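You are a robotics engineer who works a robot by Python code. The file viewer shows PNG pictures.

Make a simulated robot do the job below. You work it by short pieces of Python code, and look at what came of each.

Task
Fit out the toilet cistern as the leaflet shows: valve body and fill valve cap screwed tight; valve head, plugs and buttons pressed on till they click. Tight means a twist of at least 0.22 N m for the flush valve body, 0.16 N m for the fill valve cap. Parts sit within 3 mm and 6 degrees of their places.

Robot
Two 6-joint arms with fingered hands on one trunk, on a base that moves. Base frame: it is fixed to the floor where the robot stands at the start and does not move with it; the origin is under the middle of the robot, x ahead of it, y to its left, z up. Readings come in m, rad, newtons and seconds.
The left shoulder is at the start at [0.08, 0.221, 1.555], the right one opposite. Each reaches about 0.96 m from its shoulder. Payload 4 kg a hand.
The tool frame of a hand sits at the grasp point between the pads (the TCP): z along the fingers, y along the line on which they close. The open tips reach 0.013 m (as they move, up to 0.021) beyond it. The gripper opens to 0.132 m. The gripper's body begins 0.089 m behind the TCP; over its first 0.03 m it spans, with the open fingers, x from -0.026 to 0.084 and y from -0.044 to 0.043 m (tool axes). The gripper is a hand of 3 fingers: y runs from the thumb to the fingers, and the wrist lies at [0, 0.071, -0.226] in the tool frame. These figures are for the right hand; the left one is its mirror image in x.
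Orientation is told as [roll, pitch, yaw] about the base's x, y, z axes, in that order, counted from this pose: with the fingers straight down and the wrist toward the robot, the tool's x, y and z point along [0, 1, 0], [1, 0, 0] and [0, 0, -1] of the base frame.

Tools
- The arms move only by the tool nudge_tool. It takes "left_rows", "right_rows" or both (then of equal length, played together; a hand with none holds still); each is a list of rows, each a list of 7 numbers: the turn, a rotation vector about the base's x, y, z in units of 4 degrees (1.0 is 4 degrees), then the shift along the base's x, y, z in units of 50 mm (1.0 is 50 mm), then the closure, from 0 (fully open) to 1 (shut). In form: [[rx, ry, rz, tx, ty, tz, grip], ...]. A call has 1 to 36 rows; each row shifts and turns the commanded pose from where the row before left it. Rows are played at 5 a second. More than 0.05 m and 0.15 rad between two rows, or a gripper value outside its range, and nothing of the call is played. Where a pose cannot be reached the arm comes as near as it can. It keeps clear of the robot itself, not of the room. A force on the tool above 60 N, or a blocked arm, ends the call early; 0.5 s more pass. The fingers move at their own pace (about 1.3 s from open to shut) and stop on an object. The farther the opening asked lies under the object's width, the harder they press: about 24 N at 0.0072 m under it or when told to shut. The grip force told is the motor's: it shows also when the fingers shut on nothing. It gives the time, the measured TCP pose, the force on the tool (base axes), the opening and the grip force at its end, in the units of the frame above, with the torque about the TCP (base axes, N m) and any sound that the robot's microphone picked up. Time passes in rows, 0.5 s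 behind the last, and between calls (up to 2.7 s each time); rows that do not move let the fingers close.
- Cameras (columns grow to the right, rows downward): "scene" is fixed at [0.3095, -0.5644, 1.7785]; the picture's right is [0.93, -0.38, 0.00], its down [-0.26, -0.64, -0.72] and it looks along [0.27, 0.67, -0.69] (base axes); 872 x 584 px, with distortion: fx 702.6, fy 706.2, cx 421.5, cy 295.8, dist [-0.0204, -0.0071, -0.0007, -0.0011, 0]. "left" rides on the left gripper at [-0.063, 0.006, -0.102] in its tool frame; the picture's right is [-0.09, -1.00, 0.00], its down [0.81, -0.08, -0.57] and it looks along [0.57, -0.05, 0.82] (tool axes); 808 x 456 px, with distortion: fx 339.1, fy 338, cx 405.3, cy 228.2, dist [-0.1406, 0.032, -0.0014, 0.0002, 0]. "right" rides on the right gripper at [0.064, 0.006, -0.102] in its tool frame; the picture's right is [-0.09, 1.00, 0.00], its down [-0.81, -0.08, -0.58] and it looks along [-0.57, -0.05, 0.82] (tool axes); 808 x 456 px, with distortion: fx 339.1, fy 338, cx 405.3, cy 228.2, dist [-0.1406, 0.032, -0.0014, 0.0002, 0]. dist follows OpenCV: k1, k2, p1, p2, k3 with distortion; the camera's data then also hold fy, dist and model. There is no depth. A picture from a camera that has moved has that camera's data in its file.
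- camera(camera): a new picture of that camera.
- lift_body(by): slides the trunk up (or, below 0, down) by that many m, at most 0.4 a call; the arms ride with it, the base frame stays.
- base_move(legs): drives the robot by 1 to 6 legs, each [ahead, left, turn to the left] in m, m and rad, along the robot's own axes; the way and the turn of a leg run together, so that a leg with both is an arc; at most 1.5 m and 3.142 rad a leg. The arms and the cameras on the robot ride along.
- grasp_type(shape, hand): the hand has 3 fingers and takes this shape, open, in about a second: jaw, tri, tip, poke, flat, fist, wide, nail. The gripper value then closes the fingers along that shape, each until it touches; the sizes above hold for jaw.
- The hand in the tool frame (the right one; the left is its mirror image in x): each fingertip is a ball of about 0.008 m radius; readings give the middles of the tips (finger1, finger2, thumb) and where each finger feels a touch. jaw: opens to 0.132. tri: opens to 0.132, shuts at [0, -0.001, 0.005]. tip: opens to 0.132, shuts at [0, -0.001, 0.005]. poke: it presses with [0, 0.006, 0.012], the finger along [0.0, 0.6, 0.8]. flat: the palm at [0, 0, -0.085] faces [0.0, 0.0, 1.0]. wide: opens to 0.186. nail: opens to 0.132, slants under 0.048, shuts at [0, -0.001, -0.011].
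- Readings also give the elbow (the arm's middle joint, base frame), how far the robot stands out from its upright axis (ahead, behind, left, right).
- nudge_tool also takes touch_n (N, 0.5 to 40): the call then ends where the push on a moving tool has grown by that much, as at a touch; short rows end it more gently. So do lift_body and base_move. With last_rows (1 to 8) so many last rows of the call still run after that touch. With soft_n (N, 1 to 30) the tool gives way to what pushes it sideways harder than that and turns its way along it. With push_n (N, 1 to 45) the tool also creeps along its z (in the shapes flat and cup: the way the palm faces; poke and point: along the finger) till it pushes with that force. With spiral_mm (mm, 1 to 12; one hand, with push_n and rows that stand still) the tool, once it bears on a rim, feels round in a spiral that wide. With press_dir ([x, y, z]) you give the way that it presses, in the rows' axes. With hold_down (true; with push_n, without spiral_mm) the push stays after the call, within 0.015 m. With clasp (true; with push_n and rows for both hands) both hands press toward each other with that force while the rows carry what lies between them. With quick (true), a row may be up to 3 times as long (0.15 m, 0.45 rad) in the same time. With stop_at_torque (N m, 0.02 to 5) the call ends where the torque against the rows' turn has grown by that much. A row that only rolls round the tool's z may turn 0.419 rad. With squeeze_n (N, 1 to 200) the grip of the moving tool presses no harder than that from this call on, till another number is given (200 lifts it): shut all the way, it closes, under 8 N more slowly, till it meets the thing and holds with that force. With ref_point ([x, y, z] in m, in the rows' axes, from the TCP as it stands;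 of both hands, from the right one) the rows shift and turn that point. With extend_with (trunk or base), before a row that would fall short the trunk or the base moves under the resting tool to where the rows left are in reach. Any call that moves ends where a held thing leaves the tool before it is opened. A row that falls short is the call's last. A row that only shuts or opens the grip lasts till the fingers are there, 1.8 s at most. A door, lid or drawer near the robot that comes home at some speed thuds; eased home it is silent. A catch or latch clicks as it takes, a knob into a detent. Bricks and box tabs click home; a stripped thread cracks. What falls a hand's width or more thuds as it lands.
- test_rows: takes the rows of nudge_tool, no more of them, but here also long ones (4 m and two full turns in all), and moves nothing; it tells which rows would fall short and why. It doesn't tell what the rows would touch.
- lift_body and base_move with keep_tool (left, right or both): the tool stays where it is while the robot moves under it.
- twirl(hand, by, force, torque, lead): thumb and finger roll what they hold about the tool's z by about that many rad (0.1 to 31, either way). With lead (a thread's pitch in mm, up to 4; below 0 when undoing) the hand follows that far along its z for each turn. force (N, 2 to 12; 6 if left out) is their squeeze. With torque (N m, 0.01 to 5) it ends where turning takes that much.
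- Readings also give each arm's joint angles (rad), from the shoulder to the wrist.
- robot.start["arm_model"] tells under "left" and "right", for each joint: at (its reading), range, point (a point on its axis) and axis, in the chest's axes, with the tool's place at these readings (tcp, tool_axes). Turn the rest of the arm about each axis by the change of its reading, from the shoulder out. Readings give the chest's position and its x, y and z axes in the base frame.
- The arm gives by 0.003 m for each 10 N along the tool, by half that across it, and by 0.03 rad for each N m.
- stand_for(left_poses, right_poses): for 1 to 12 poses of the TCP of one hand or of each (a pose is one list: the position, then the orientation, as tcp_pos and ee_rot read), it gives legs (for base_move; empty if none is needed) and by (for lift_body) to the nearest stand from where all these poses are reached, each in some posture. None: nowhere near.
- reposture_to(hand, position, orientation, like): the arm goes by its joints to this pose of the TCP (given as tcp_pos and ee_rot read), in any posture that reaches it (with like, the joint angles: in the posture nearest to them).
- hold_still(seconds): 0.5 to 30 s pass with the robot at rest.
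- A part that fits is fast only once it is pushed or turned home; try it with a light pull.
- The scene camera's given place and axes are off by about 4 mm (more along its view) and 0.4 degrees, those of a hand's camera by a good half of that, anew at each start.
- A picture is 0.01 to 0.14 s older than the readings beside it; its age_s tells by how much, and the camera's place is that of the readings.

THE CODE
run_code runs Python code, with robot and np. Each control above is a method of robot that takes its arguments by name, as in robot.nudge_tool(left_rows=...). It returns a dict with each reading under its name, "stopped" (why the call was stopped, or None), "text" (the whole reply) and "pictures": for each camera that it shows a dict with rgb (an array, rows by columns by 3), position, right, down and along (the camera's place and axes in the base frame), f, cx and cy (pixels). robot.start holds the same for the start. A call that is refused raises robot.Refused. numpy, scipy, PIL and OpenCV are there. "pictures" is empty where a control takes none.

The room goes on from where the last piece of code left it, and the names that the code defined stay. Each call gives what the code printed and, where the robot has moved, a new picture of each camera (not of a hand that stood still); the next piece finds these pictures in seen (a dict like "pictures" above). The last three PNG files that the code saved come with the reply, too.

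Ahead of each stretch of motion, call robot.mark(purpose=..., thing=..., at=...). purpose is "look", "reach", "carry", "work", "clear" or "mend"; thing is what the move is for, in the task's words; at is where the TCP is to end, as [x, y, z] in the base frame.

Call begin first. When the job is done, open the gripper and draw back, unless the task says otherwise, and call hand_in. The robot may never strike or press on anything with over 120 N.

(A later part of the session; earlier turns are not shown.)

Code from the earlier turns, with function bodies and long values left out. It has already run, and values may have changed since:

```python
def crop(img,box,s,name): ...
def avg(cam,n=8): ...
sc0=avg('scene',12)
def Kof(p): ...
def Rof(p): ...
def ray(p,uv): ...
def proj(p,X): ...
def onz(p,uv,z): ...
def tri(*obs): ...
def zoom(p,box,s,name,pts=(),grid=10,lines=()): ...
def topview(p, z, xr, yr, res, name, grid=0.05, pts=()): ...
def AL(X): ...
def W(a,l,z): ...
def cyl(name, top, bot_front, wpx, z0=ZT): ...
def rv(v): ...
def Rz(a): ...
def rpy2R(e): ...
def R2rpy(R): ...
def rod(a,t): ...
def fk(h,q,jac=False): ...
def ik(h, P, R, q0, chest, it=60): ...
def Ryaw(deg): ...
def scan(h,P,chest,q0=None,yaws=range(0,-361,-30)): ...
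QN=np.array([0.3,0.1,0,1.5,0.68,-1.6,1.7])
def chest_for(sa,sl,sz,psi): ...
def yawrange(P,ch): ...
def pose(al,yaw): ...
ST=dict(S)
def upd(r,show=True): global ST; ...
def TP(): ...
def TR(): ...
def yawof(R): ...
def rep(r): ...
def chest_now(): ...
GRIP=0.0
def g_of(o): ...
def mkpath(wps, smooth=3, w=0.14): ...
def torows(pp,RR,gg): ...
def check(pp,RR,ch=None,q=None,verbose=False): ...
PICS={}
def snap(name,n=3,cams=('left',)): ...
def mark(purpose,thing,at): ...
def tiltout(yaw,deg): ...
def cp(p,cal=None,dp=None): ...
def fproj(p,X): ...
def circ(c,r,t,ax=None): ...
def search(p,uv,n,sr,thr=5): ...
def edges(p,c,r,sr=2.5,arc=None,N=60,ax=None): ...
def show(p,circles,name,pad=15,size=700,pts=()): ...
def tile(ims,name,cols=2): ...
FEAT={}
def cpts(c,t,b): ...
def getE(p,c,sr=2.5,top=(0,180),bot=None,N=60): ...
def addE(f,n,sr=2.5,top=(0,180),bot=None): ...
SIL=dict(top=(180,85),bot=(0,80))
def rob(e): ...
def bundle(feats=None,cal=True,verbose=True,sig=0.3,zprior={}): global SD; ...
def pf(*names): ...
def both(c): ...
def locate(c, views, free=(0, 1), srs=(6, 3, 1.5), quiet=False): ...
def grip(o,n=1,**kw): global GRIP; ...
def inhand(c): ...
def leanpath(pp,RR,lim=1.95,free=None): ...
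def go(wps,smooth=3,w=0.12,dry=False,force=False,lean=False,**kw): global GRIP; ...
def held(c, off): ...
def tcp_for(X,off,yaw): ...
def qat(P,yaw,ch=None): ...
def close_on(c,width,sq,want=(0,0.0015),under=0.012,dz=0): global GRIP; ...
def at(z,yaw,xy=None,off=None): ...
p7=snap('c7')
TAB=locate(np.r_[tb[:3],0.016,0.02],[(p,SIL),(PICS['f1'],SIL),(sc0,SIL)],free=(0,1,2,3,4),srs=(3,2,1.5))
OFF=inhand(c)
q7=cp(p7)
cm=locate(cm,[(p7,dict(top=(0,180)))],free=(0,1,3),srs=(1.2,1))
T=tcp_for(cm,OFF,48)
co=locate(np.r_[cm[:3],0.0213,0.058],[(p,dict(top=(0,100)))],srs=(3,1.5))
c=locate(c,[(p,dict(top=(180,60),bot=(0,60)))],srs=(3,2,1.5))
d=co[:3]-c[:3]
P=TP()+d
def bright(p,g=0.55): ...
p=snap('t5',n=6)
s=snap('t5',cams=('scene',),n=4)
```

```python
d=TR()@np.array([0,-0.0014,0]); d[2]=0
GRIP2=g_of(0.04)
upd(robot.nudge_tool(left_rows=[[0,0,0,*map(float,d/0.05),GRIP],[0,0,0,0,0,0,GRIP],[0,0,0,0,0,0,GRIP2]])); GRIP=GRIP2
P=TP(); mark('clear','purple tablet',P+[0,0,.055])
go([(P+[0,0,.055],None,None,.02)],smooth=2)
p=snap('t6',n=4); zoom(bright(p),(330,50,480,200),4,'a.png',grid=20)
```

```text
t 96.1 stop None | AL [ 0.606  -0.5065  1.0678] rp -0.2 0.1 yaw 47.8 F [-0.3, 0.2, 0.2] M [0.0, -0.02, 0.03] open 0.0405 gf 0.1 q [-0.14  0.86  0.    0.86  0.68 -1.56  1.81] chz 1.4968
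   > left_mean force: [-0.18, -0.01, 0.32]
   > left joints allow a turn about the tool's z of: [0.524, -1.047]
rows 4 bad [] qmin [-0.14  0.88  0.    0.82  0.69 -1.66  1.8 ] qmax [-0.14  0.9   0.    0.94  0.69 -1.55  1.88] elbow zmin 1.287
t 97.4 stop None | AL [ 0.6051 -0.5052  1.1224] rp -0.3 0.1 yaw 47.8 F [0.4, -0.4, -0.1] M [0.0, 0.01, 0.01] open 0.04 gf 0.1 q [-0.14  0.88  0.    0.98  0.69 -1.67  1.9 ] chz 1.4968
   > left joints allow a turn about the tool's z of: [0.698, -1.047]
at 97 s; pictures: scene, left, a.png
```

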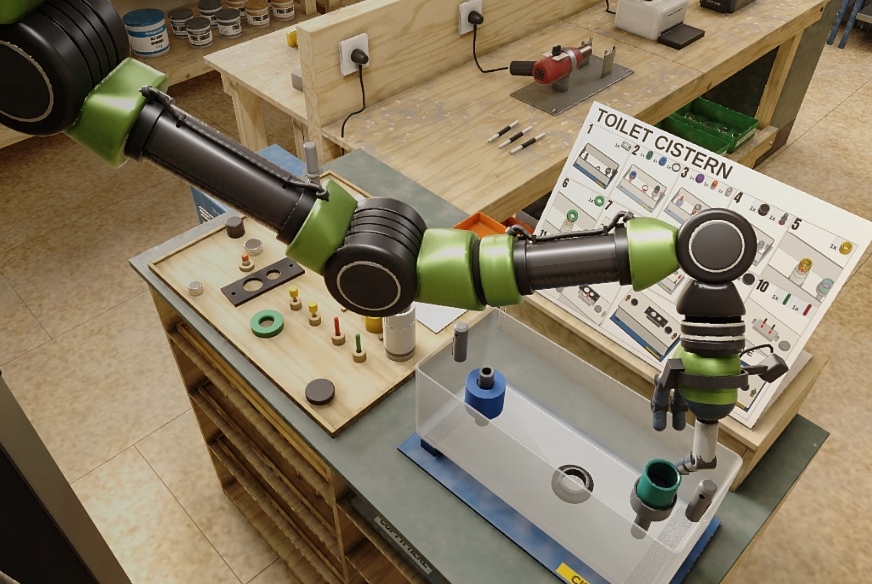

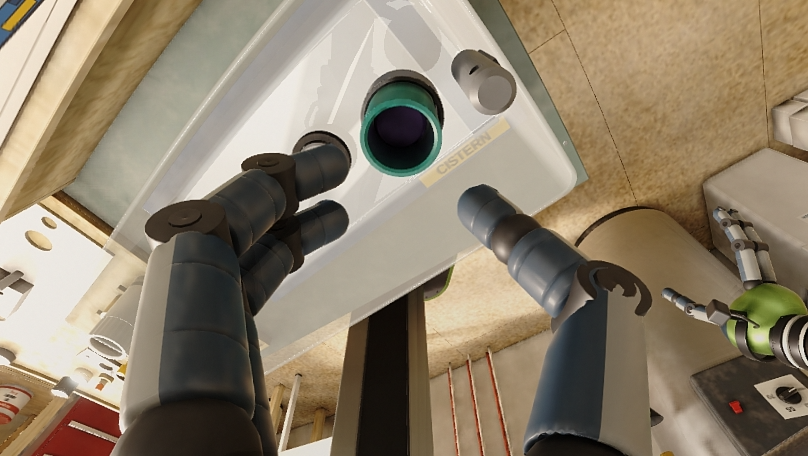

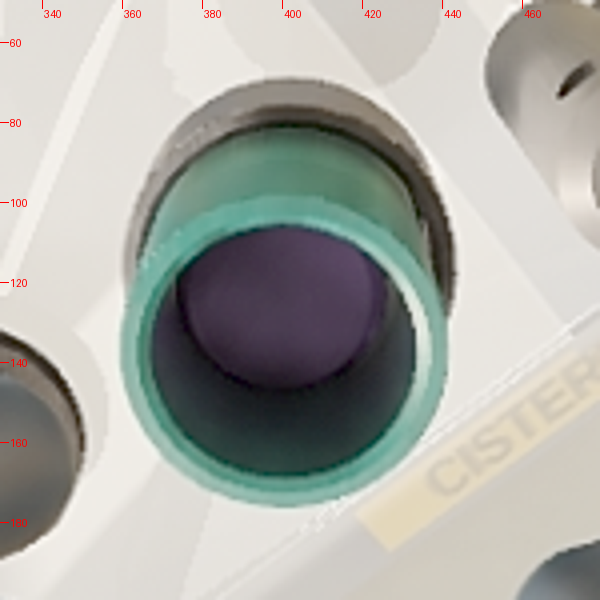

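```python
c=locate(np.r_[FEAT['hold'][:2],1.019,TAB[3:]],[(bright(p),dict(top=(180,60)))],free=(2,),srs=(4,2))
def yr(P,ch,step=5):
    ok=[]
    for rng in (range(90,261,step),range(90-step,-91,-step)):
        q=QN.copy(); miss=0
        for y in rng:
            q2,o=ik('left',P,Ryaw(y),q,ch,25)
            if o and q2[3]>0.35: ok.append(y); q=q2; miss=0
            else:
                miss+=1
                if ok and miss>0 and abs(y-step*np.sign(rng.step)-ok[-1])<1: break
                if miss>12: break
    return (min(ok),max(ok)) if ok else None
for tz in (1.583,1.555,1.53,1.5):
    ch=(np.r_[chest_now()[0][:2],tz],chest_now()[1])
    print(tz,'out',[yr(W(.599,-.399,z),ch) for z in (1.01,1.03,1.12)],'pipe',yr(W(.589,-.235,1.04),ch),'body',yr(W(.61,-.024,.98),ch),'tube',yr(W(.78,.43,1.0),ch),'pist',yr(W(.538,.333,.925),ch))
```

```text
loc [ 0.6041 -0.5037  1.0158] d 32.3 h 20.4 n 18 med 0.96
1.583 out [(0, 120), (-15, 120), (20, 115)] pipe (35, 130) body (55, 155) tube (140, 205) pist (90, 215)
1.555 out [(-25, 115), (-5, 115), (25, 115)] pipe (40, 130) body (60, 155) tube (125, 205) pist (100, 215)
1.53 out [(0, 115), (10, 115), (30, 115)] pipe (45, 130) body (65, 155) tube (115, 205) pist (110, 215)
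1.5 out [(10, 115), (15, 115), (35, 115)] pipe (50, 125) body (70, 155) tube (105, 205) pist (115, 215)
at 97 s; pictures: none, as the robot has not moved
```

```python
tile([zoom(PICS['t2'],(330,295,415,395),6,None),zoom(PICS['f2'],(420,240,500,320),7,None),zoom(PICS['t1'],(340,250,415,330),7,None),zoom(PICS['a3'],(25,105,135,195),6,None)],'a.png')
X,e=tri(*[(cp(PICS[n]),uv) for n,uv in [('t2',(370.5,372)),('f2',(457.5,294.5)),('t1',(375.5,312)),('f1',(443.5,234.5)),('sc0',(243.8,254))]]); print(AL(X),e)
```

```text
[0.5429 0.3379 0.9193] [array([-0.8,  1.6]), array([-1.9,  0.2]), array([-0.1,  0.2]), array([ 2.3, -0.8]), array([0.3, 0.4])]
at 97 s; pictures: a.png
```

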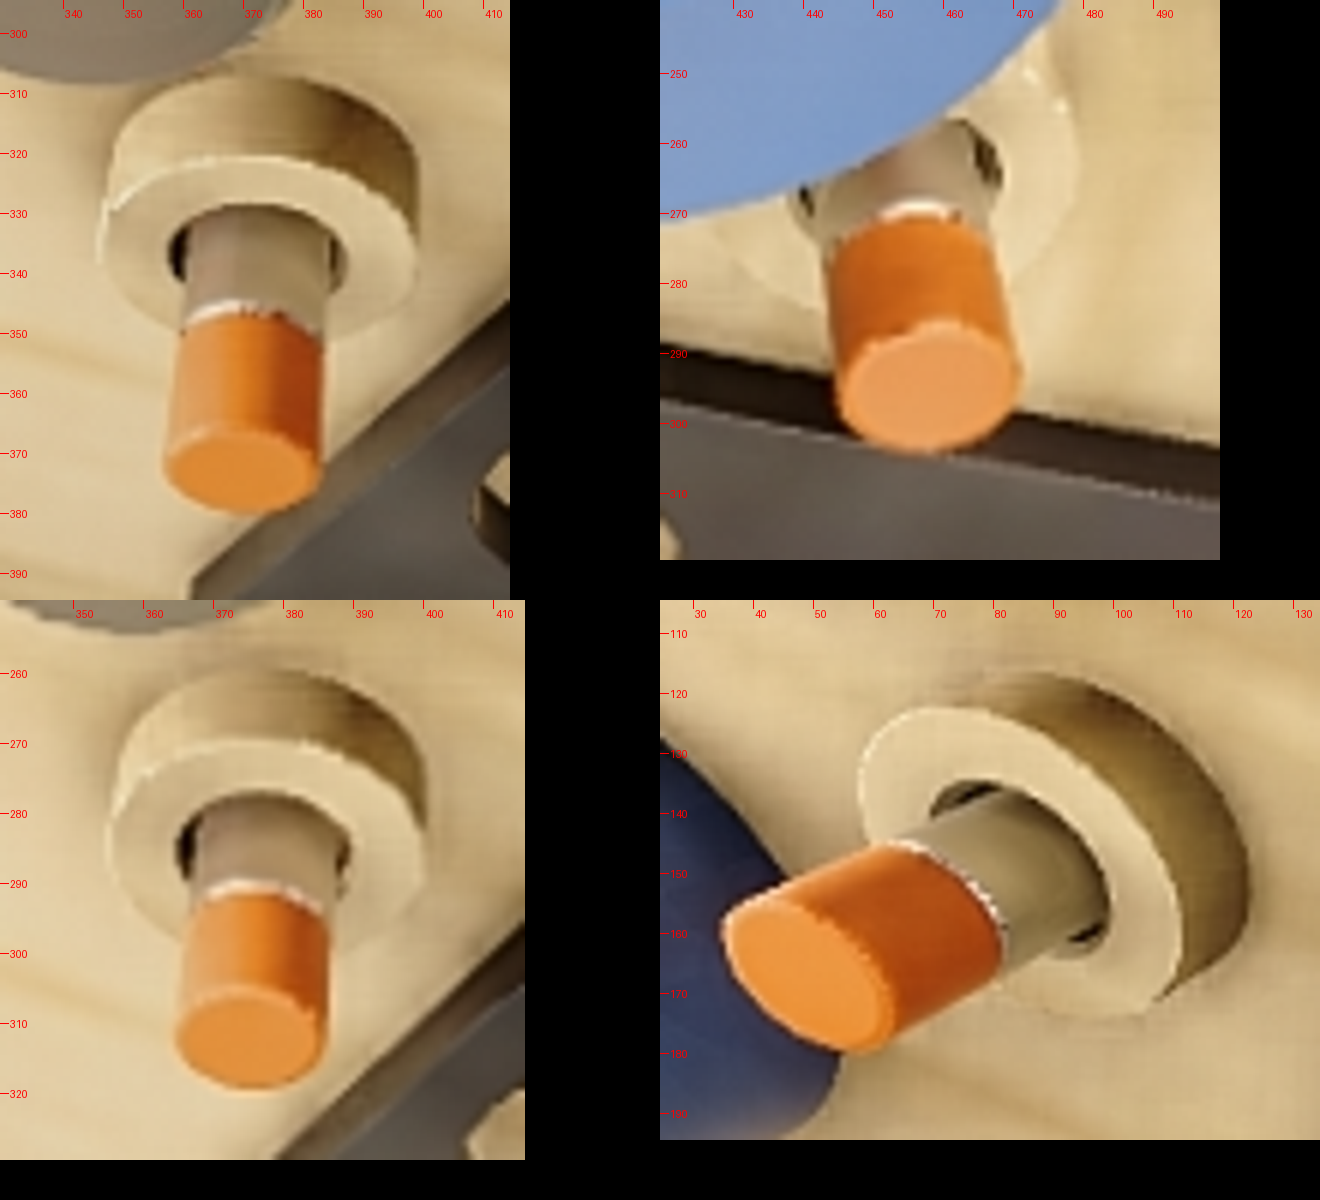

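```python
PIS=np.r_[X,0.006,0.030]
mark('reach','orange piston',[X[0],X[1],0.919])
upd(robot.lift_body(by=0.075))
r=upd(robot.grasp_type(shape='tri',hand='left')); GRIP=0.0; print(ST['left_fingertips'])
go([(W(.62,-.1,1.15),92,g_of(0.09),.048),(W(.58,.2,1.04),125,g_of(0.04),.048),([X[0],X[1],0.955],135,g_of(0.028),.035)],lean=True)
print(ST['left_fingertips'])
p=snap('p1')
```

```text
t 98.8 stop None | AL [ 0.6047 -0.5049  1.1973] rp -0.2 0.1 yaw 47.8 F [0.0, 0.0, -0.3] M [0.0, 0.02, -0.01] open 0.04 gf 0.0 q [-0.14  0.88  0.    0.97  0.69 -1.66  1.89] chz 1.573
t 99.7 stop None | AL [ 0.605  -0.5053  1.1977] rp -0.2 0.1 yaw 47.8 F [0.5, 0.1, 0.0] M [-0.01, 0.0, -0.02] open 0.1302 gf 0.0 q [-0.14  0.88  0.    0.97  0.69 -1.66  1.9 ] chz 1.5729
[[-0.0129, 0.0705, 0.0067], [0.0117, 0.0719, 0.0052], [0.0001, -0.0728, 0.0046]]
rows 22 bad [] qmin [-0.14 -0.12  0.    0.95  0.68 -1.86  1.49] qmax [ 1.72  0.89  0.    2.15  0.72 -1.66  2.22] elbow zmin 1.196
t 105.5 stop None | AL [0.5449 0.3356 0.9547] rp 0.1 -0.1 yaw 135.1 F [-0.4, 0.3, -0.3] M [-0.01, -0.02, -0.01] open 0.0288 gf 0.0 q [ 1.71  0.03  0.    1.6   0.7  -1.7   1.5 ] chz 1.5725
   > left joints allow a turn about the tool's z of: [0.524, -1.396]
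[[-0.0109, 0.0221, 0.0052], [0.0126, 0.0216, 0.0053], [0.0001, -0.0228, 0.0037]]
at 106 s; pictures: scene, right, left
```

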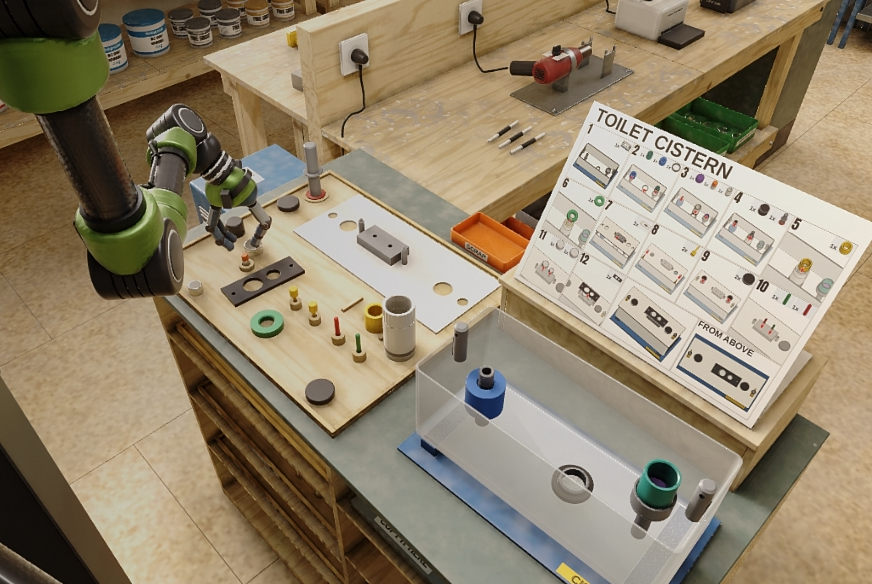

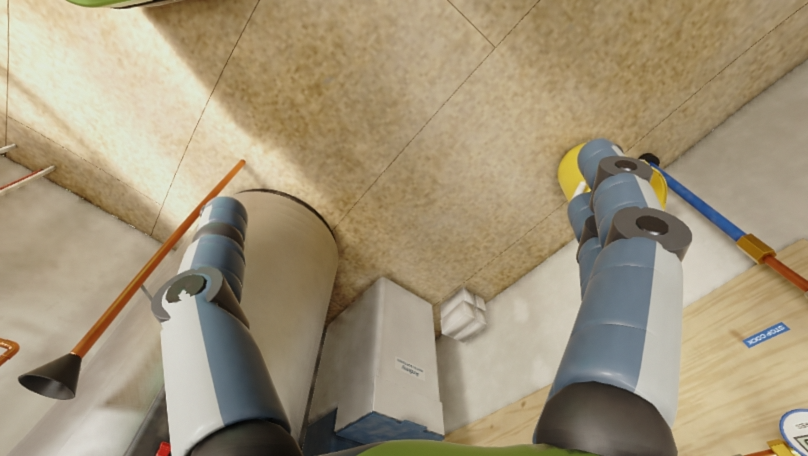

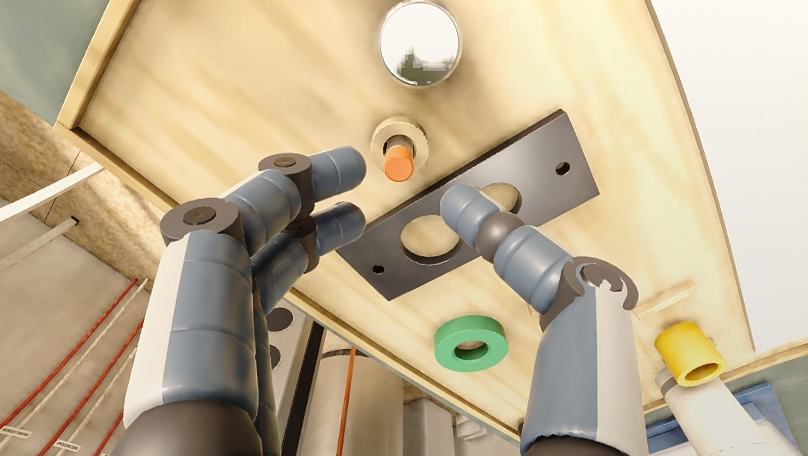

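```python
PIS=locate(np.r_[onz(cp(p),(399,168),0.92),0.006,0.012],[(p,dict(top=(180,85))),(PICS['t2'],dict(top=(180,85))),(PICS['f2'],dict(top=(180,85))),(PICS['t1'],dict(top=(180,85)))],free=(0,1,2,3),srs=(4,2,1.5))
c=locate(PIS,[(p,dict(top=(180,88)))],srs=(3,1.5)); im=show(p,both(c),None,size=500,pad=25)
T=tcp_for(c,np.array([0.0004,0.004,0]),135)
go([([T[0],T[1],0.935],135,None,.012),([T[0],T[1],c[2]-0.0005],135,None,.007)],smooth=2)
p=snap('p2'); c=locate(c,[(p,dict(top=(180,88)))]); print(inhand(c)); tile([im,show(p,both(c),None,size=500,pad=25)],'a.png')
```

```text
loc [0.5439 0.3383 0.9198] d 13.0 h 12.0 n 96 med 0.33
loc [0.5426 0.3376 0.9198] d 13.0 h 12.0 n 28 med 0.21
rows 5 bad [] qmin [ 1.7   0.03  0.    1.48  0.69 -1.7   1.44] qmax [ 1.7   0.04  0.    1.6   0.69 -1.62  1.51] elbow zmin 1.199
t 106.9 stop None | AL [0.544  0.3387 0.9199] rp 0.1 -0.1 yaw 135.1 F [-0.2, 0.8, 0.8] M [0.01, 0.0, 0.01] open 0.0288 gf 0.1 q [ 1.71  0.04  0.    1.48  0.69 -1.62  1.44] chz 1.5725
   > left joints allow a turn about the tool's z of: [0.698, -1.396]
loc [0.5424 0.3383 0.9198] d 13.0 h 12.0 n 29 med 0.09
[0.0014 0.0008 0.0001]
at 107 s; pictures: scene, left, a.png
```

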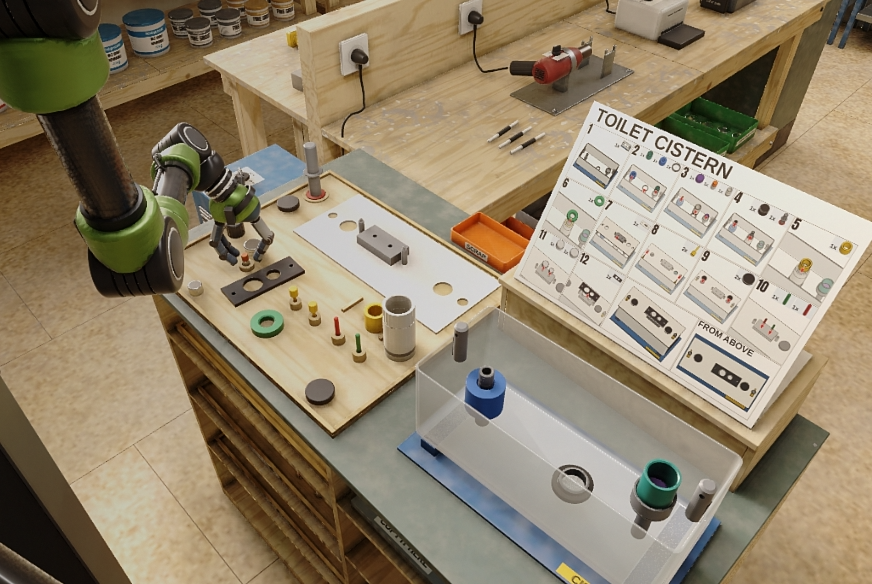

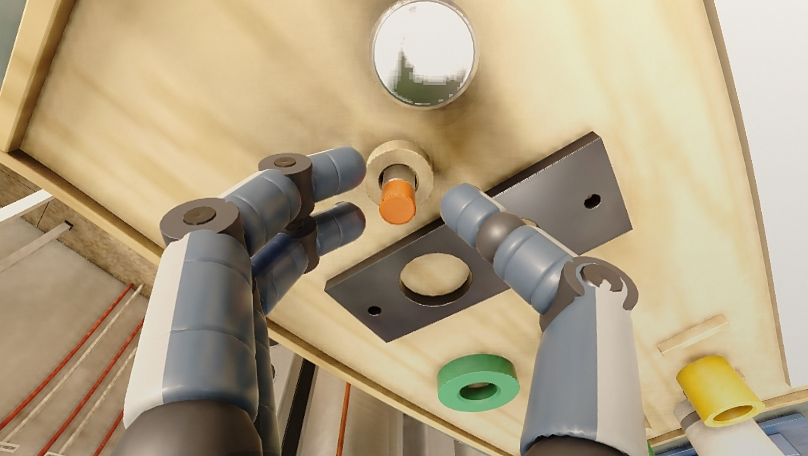

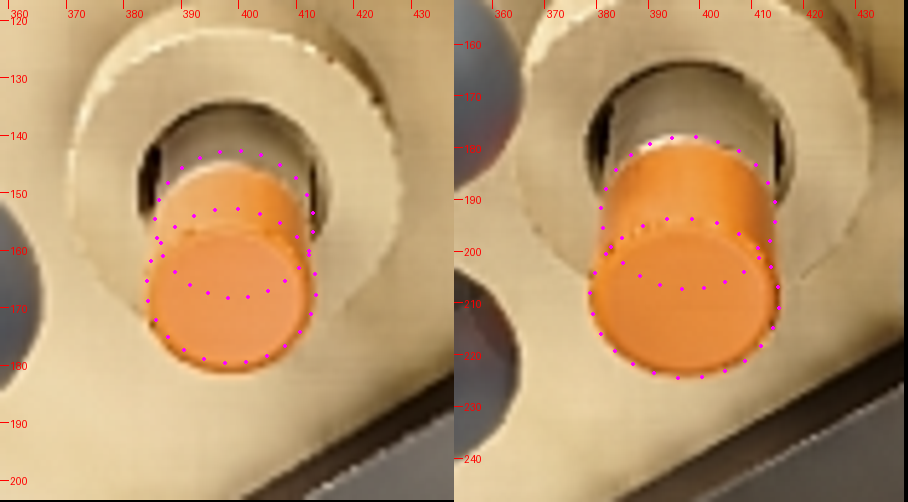

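```python
close_on(c,0.0,9,want=(0.0004,0.0036)); print(ST['left_fingertips'])
p=snap('p3'); zoom(p,(320,120,480,260),5,'a.png',grid=20)
```

```text
t 109.1 stop None | AL [0.5455 0.3341 0.9193] rp 0.1 -0.1 yaw 135.1 F [-0.3, 1.2, -0.3] M [0.0, 0.01, 0.02] open 0.0048 gf 8.9 q [ 1.7   0.04  0.    1.49  0.69 -1.62  1.44] chz 1.5725
   > left_touch: [[-0.0062, 0.0054, 0.0055], [0.0061, 0.0043, 0.0031], [-0.0001, -0.004, 0.0023]]
   > left joints allow a turn about the tool's z of: [0.698, -1.396]
[[-0.0112, 0.0074, 0.0044], [0.0113, 0.0074, 0.0041], [0.0001, -0.0097, 0.0035]]
at 109 s; pictures: scene, left, a.png
```

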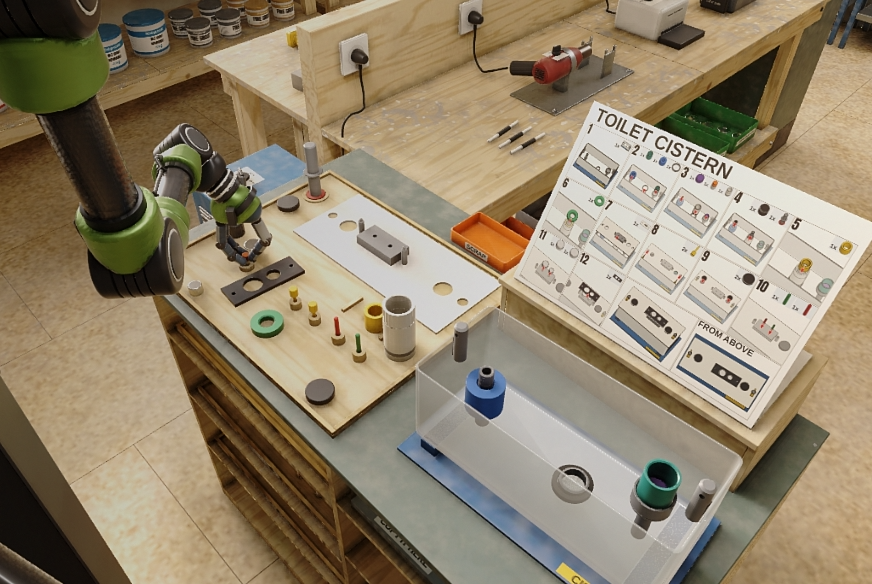

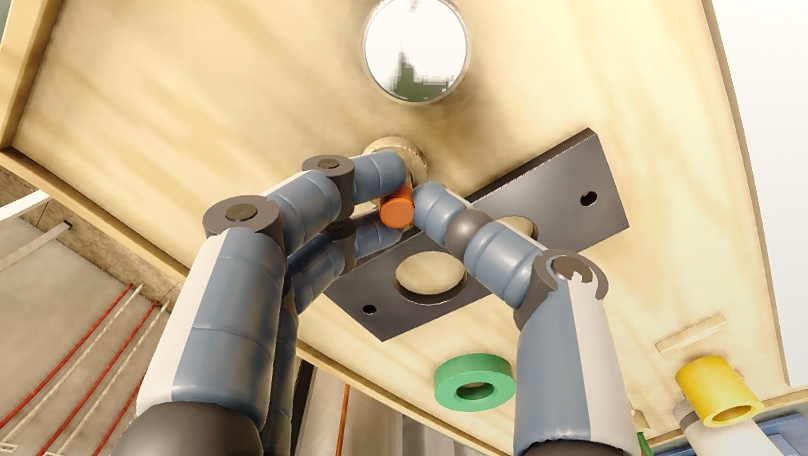

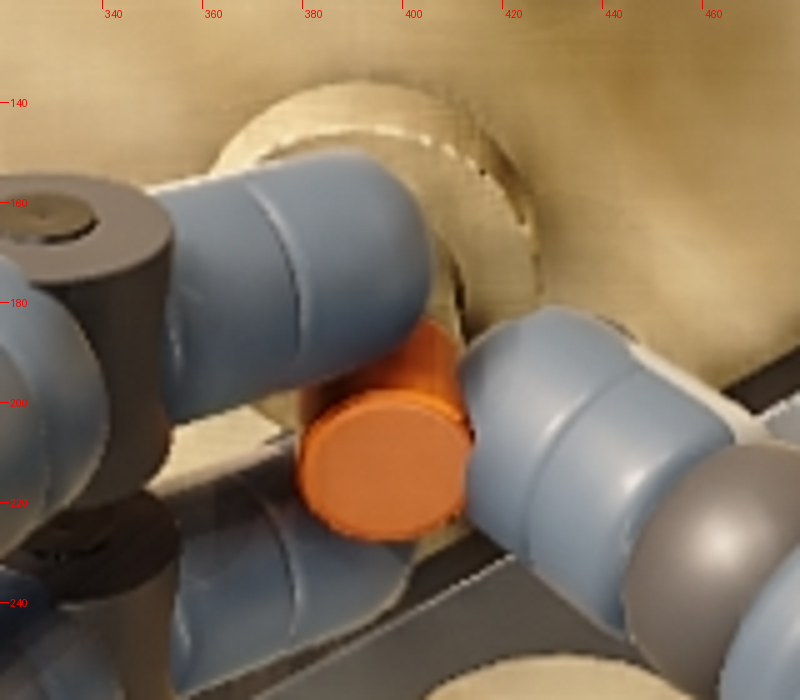

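```python
ct=locate(np.r_[onz(cp(p),(396.5,212.5),0.92),0.0064,0.03],[(p,dict(top=(180,80)))],srs=(2,1.5)); OFF=inhand(ct); print(OFF)
pipe=FEAT['pipe']; P=TP(); mark('carry','orange piston into the fill pipe',[pipe[0],pipe[1],1.043])
T=tcp_for(pipe,np.array([0.001,0.002,0]),46)
go([(P+[0,0,.025],None,None,.008),(W(.57,.2,1.05),125,None,.048),(W(.61,-.07,1.135),90,None,.048),(W(.595,-.225,1.13),58,None,.04),([T[0],T[1],1.085],48,None,.02)],lean=True)
p=snap('p4',n=4); s=snap('p4',cams=('scene',),n=6)
tile([zoom(bright(p,.7),(340,100,460,240),5,None,grid=20),zoom(bright(s,.7),(455,315,525,390),9,None)],'a.png')
```

```text
loc [0.5415 0.3342 0.92  ] d 12.8 h 30.0 n 26 med 0.30
[ 0.0028  0.0029 -0.0007]
lean [0, 0, 0, 0, 0, 0, 0, 0, 0, 0, 0, 0, 0, 0, 0, 0, 0, 0, 0, 2, 2, 0, 0]
rows 22 bad [] qmin [ 0.19 -0.13  0.    1.48  0.69 -1.95  1.44] qmax [ 1.7   0.24  0.    2.16  0.76 -1.62  2.1 ] elbow zmin 1.196
t 114.5 stop None | AL [ 0.5882 -0.2369  1.085 ] rp -0.2 0.3 yaw 48.0 F [-0.3, -0.4, -0.7] M [0.0, -0.04, 0.05] open 0.004 gf 8.8 q [ 0.19  0.23  0.    1.73  0.76 -1.95  1.72] chz 1.5723
   > left_touch: [[-0.0072, 0.0046, 0.0048], [0.0062, 0.0052, 0.004], [0.0004, -0.0046, 0.0033]]
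   > left joints allow a turn about the tool's z of: [0.0, -1.396]
at 115 s; pictures: scene, left, a.png
```

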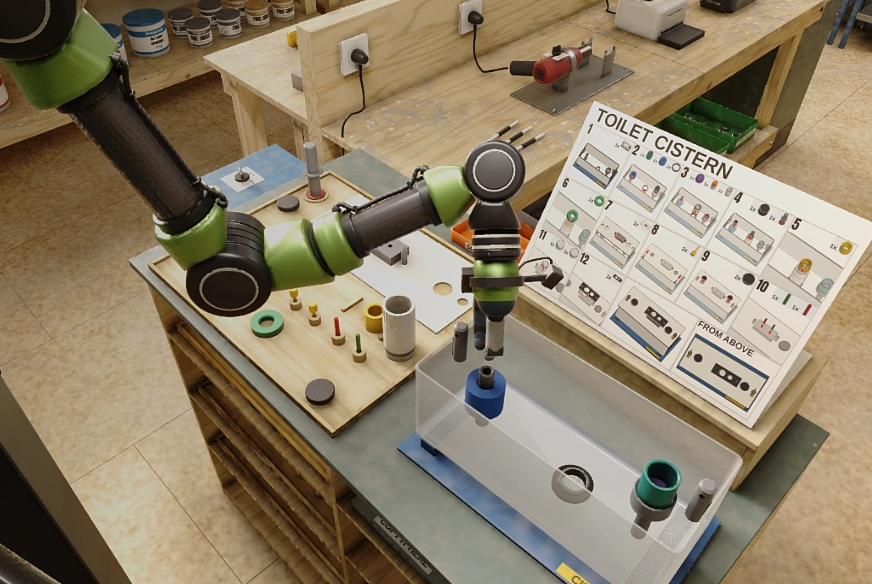

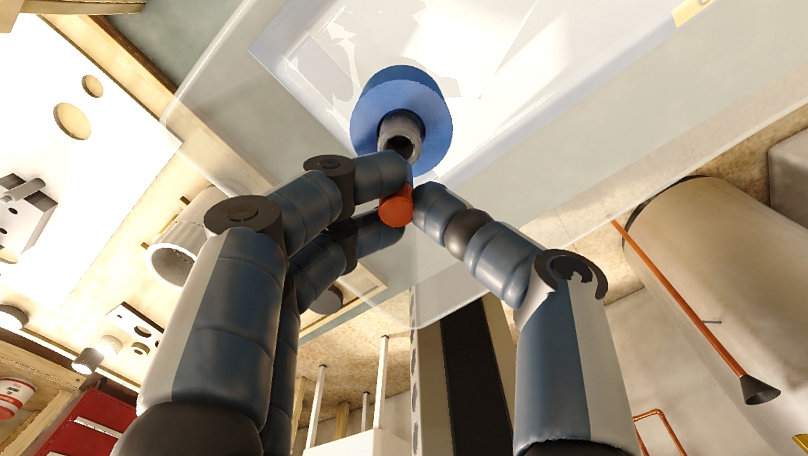

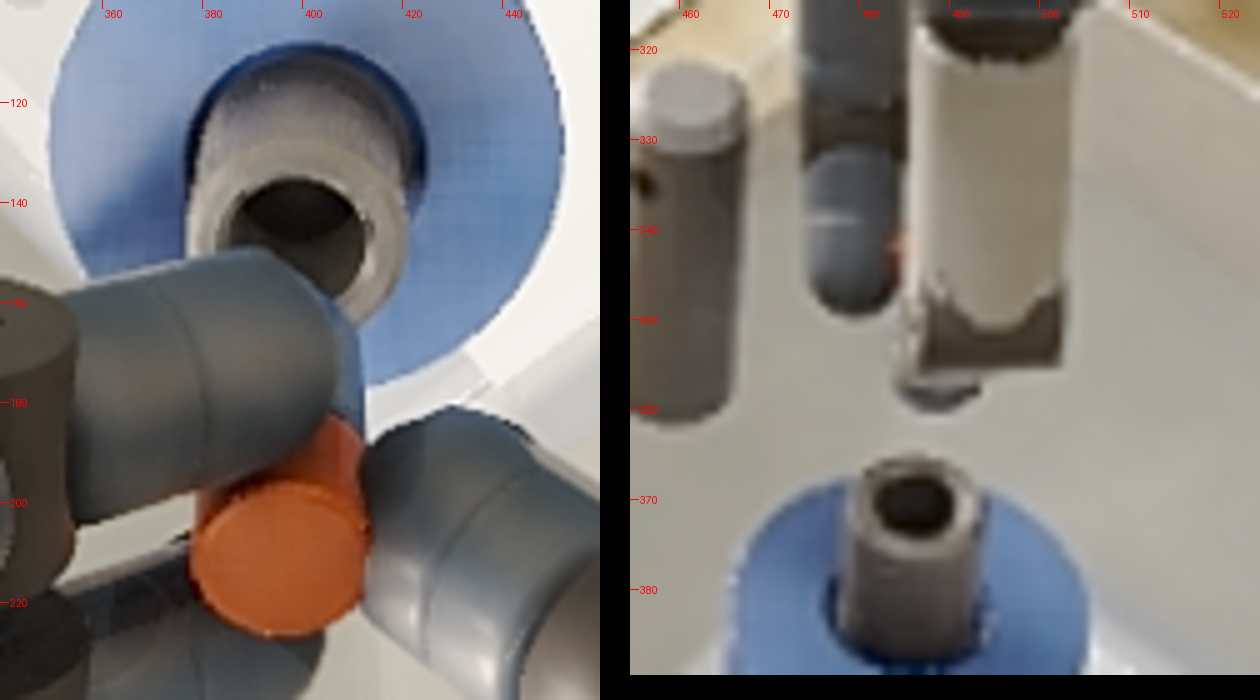

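```python
zb=TP()[2]+0.0007-0.030
ft=locate(np.r_[onz(cp(s),(488.7,356),zb),0.006,0.0],[(s,dict(top=(0,65)))],srs=(1.5,1.2))
ps=locate(pipe,[(s,dict(top=(0,180)))],srs=(1.5,1.2))
ph=locate(pipe,[(p,dict(top=(20,80)))],srs=(3,1.5))
ct=locate(held(ct,OFF),[(p,dict(top=(180,80)))],srs=(2,1.5))
print('scene foot-pipe (tool)',TR().T@(ft[:3]-ps[:3])*1e3,' hand top-pipe',TR().T@(ct[:3]-ph[:3])*1e3)
tile([show(p,[ph,ct,np.r_[ct[:2],zb,.0062]],None,size=600),show(s,[ps,ft],None,size=600,pad=8)],'a.png')
```

```text
loc [ 0.5905 -0.2354  1.0557] d 12.0 h 0.0 n 21 med 0.04
loc [ 0.589  -0.2348  1.028 ] d 13.9 h 10.0 n 53 med 0.28
loc [ 0.5886 -0.2335  1.028 ] d 13.9 h 10.0 n 23 med 0.09
loc [ 0.5881 -0.233   1.0857] d 12.8 h 30.0 n 26 med 0.10
scene foot-pipe (tool) [ -1.5152   0.3645 -27.6926]  hand top-pipe [  0.5452  -0.2809 -57.661 ]
at 115 s; pictures: a.png
```

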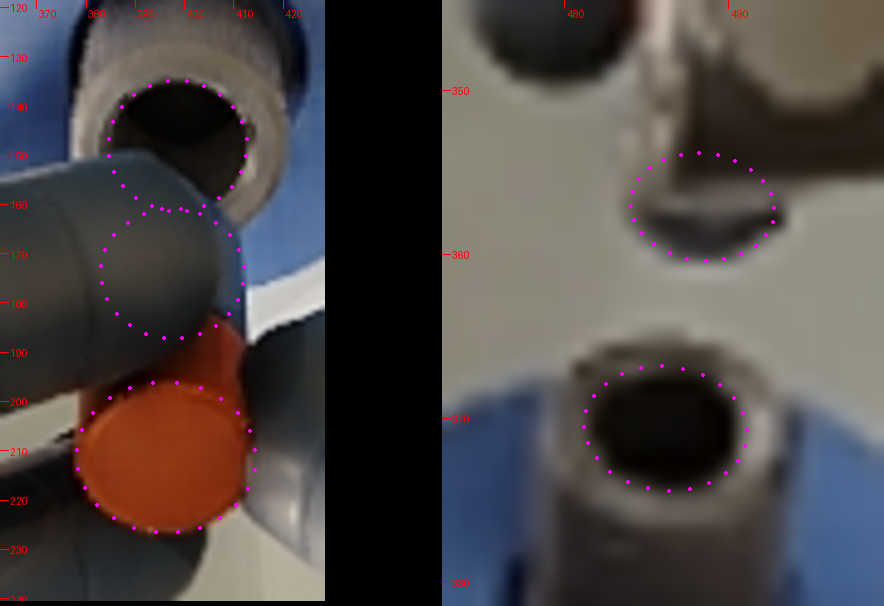

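```python
d=TR()@np.array([0.0012,-0.0002,0]); d[2]=0; P=TP()+d
go([([P[0],P[1],1.064],43,None,.008),([P[0],P[1],1.038],42,None,.002)],smooth=1,touch_n=2)
p=snap('p5',n=4); s=snap('p5',cams=('scene',),n=4)
tile([zoom(bright(p,.7),(340,100,460,240),5,None,grid=20),zoom(bright(s,.7),(455,325,525,400),9,None)],'a.png')
```

```text
rows 16 bad [] qmin [ 0.18  0.23  0.    1.59  0.72 -1.96  1.55] qmax [ 0.19  0.24  0.    1.71  0.76 -1.91  1.72] elbow zmin 1.216
t 118.3 stop stopped in row 15 (left hand): the force on the tool changed by as much as was asked; the commanded pose now lies on the row's line, as far along as the tool got | AL [ 0.5882 -0.235   1.0442] rp 0.2 -0.1 yaw 41.8 F [-0.2, 0.0, -0.1] M [0.0, 0.01, 0.03] open 0.004 gf 8.7 q [ 0.18  0.23  0.    1.61  0.73 -1.93  1.56] chz 1.5723
   > left_touch: [[-0.007, 0.005, 0.0047], [0.0064, 0.0034, 0.0038], [0.0, -0.0037, 0.003]]
   > left joints allow a turn about the tool's z of: [0.0, -1.396]
   > stopped in row 15 (left hand): the force on the tool changed by as much as was asked; the commanded pose now lies on the row's line, as far along as the tool got
at 118 s; pictures: scene, left, a.png
```

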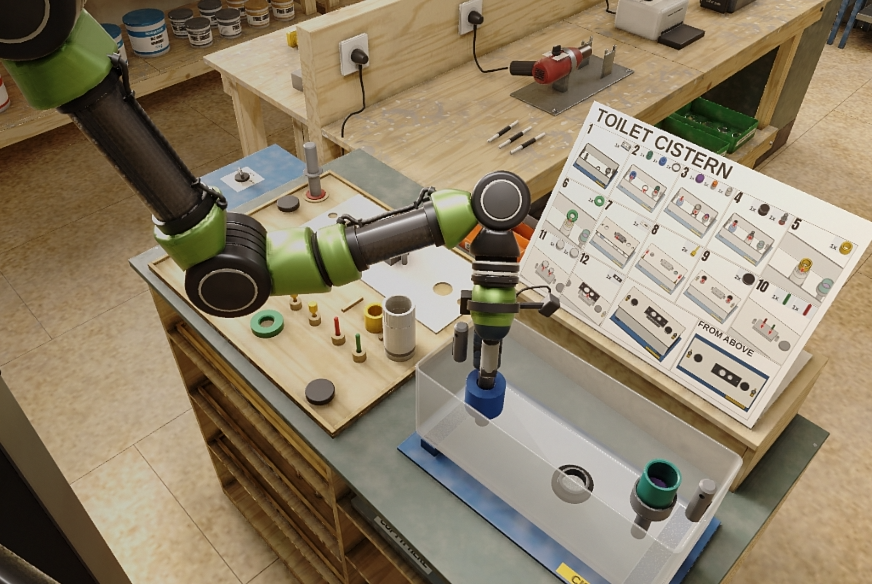

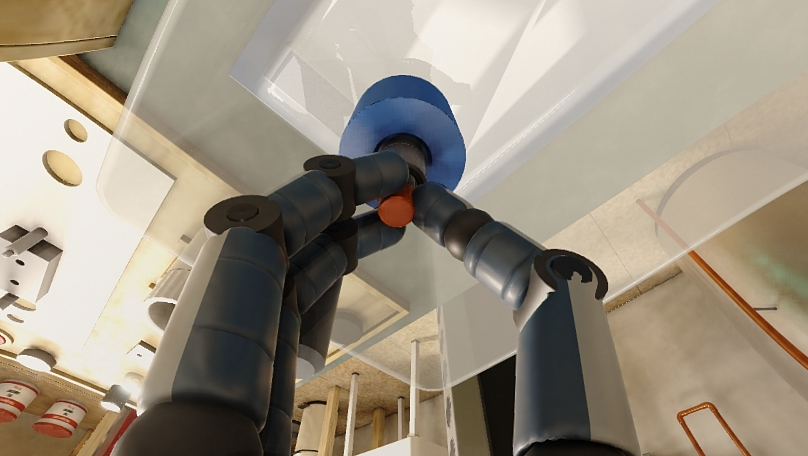

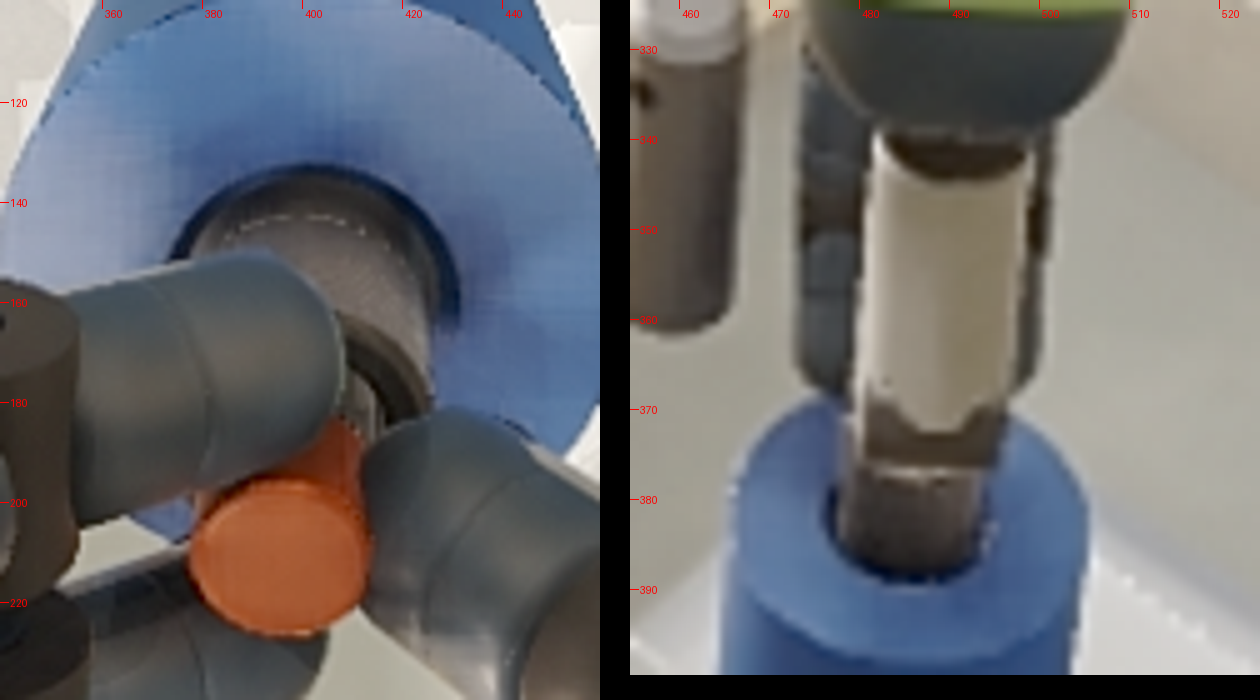

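```python
P=TP(); mark('clear','orange piston',P+[0,0,.045])
grip(0.02)
go([(P+[0,0,.045],48,None,.015)],smooth=2)
p=snap('p6',n=4); s=snap('p6',cams=('scene',),n=4)
tile([zoom(bright(p,.7),(340,80,460,220),5,None,grid=20),zoom(bright(s,.7),(455,325,525,400),9,None)],'a.png')
```

```text
t 119.3 stop None | AL [ 0.5881 -0.2361  1.0444] rp 0.1 -0.2 yaw 41.9 F [0.2, 0.3, -0.6] M [-0.01, 0.0, 0.03] open 0.0214 gf 0.1 q [ 0.18  0.23  0.    1.61  0.73 -1.93  1.56] chz 1.5723
   > left_mean force: [-0.15, -0.51, -0.47]
   > left joints allow a turn about the tool's z of: [0.0, -1.396]
rows 4 bad [] qmin [ 0.18  0.23  0.    1.6   0.73 -1.96  1.56] qmax [ 0.19  0.24  0.    1.73  0.76 -1.93  1.73] elbow zmin 1.217
t 120.6 stop None | AL [ 0.5866 -0.235   1.0885] rp 0.1 -0.1 yaw 47.9 F [-0.4, -0.1, 0.1] M [0.03, -0.02, 0.04] open 0.0214 gf 0.1 q [ 0.19  0.23  0.    1.74  0.76 -1.96  1.74] chz 1.5723
   > left joints allow a turn about the tool's z of: [0.0, -1.396]
at 121 s; pictures: scene, left, a.png
```

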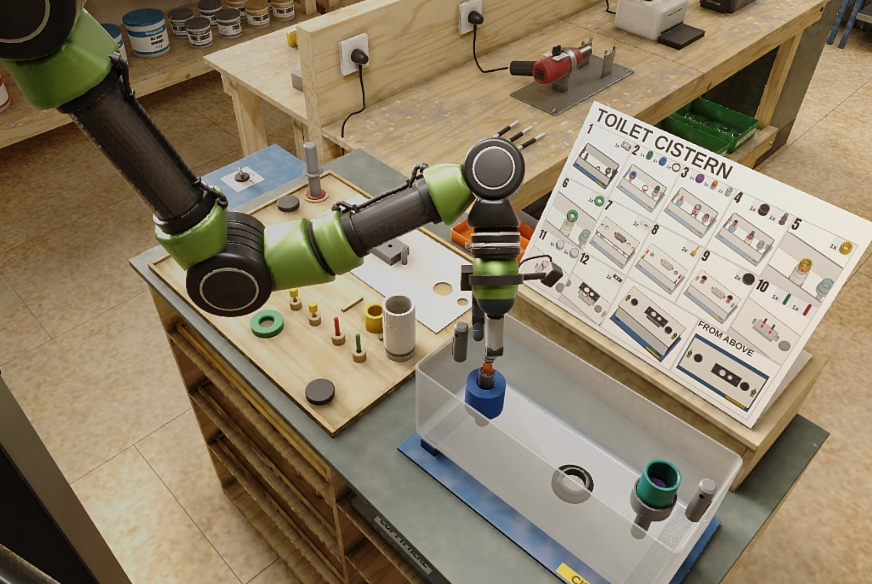

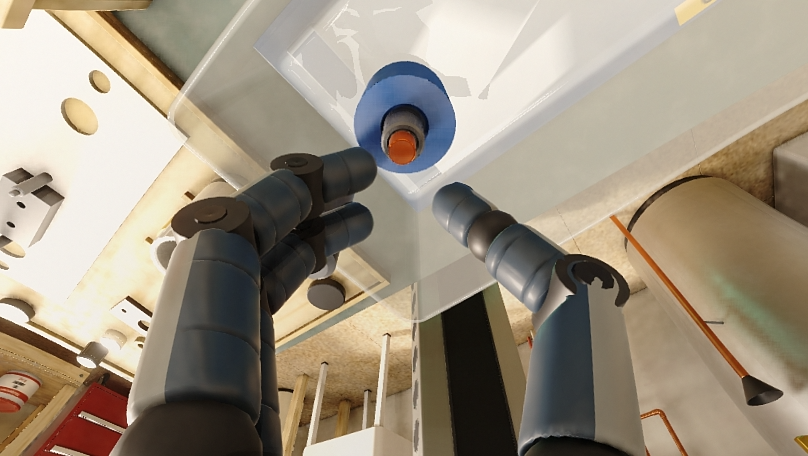

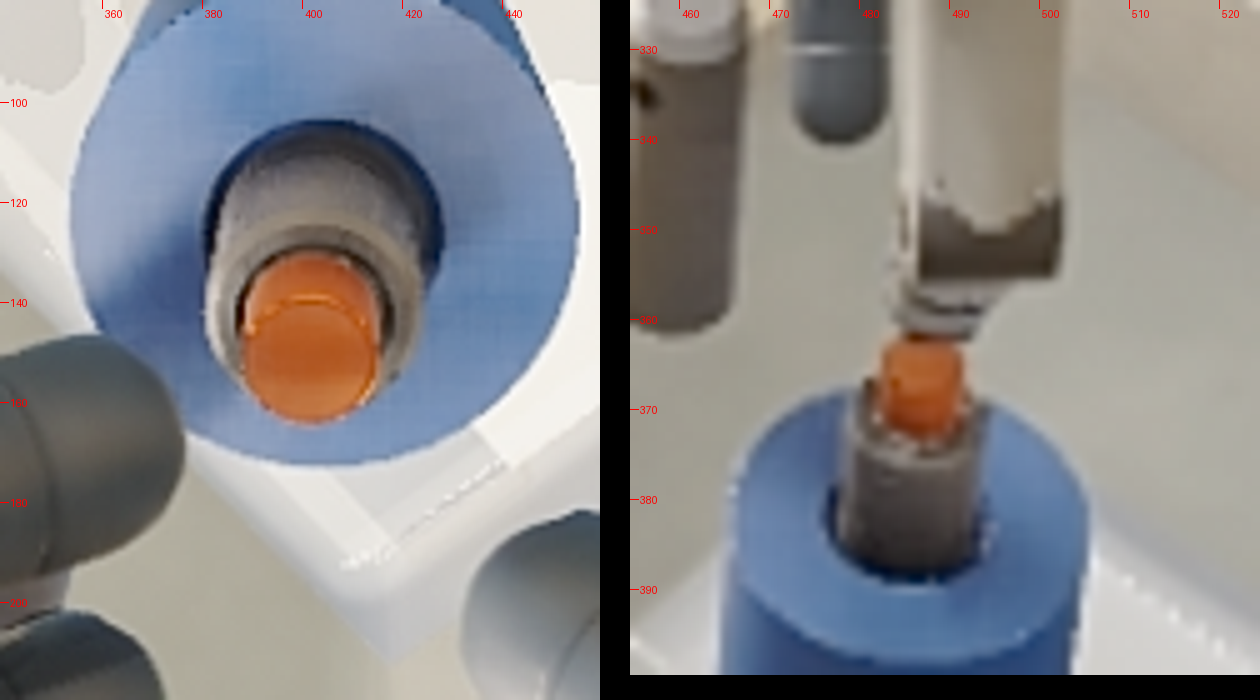

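```python
bd=FEAT['body']; mark('reach','flush valve body',[bd[0],bd[1],0.985])
go([(W(.59,-.22,1.125),58,None,.03),(W(.605,-.1,1.115),105,g_of(0.06),.04),([bd[0],bd[1],1.045],135,g_of(0.074),.03)],lean=True)
p=snap('b1')
c=locate(bd,[(p,dict(top=(0,180)))],srs=(4,2,1.5))
BOD=locate(np.r_[bd[:3],0.0262,0.107],[(p,SIL),(sc0,SIL),(PICS['a2'],SIL)],free=(0,1,2,3,4),srs=(2,1.5))
tile([show(p,[c]+both(BOD),None),show(sc0,both(BOD),None)],'a.png')
```

```text
lean [0, 2, 0, 0, 0, 0, 0, 0, 0, 0, 0, 0, 0, 0, 0, 0]
rows 15 bad [] qmin [ 0.19 -0.18  0.    1.73  0.4  -1.96  1.73] qmax [ 0.62  0.24  0.    2.12  0.76 -1.32  2.53] elbow zmin 1.196
t 124.2 stop None | AL [ 0.6131 -0.0249  1.0455] rp -0.1 0.1 yaw 134.9 F [-0.5, 0.2, -0.5] M [-0.02, -0.01, 0.0] open 0.0736 gf 0.0 q [ 0.63 -0.18  0.    2.08  0.4  -1.32  2.52] chz 1.5726
   > left joints allow a turn about the tool's z of: [1.047, -0.349]
loc [ 0.6112 -0.0276  0.9969] d 42.1 h 10.0 n 49 med 0.40
loc [ 0.6113 -0.0268  0.9986] d 51.7 h 111.0 n 107 med 0.30
at 124 s; pictures: scene, left, a.png
```

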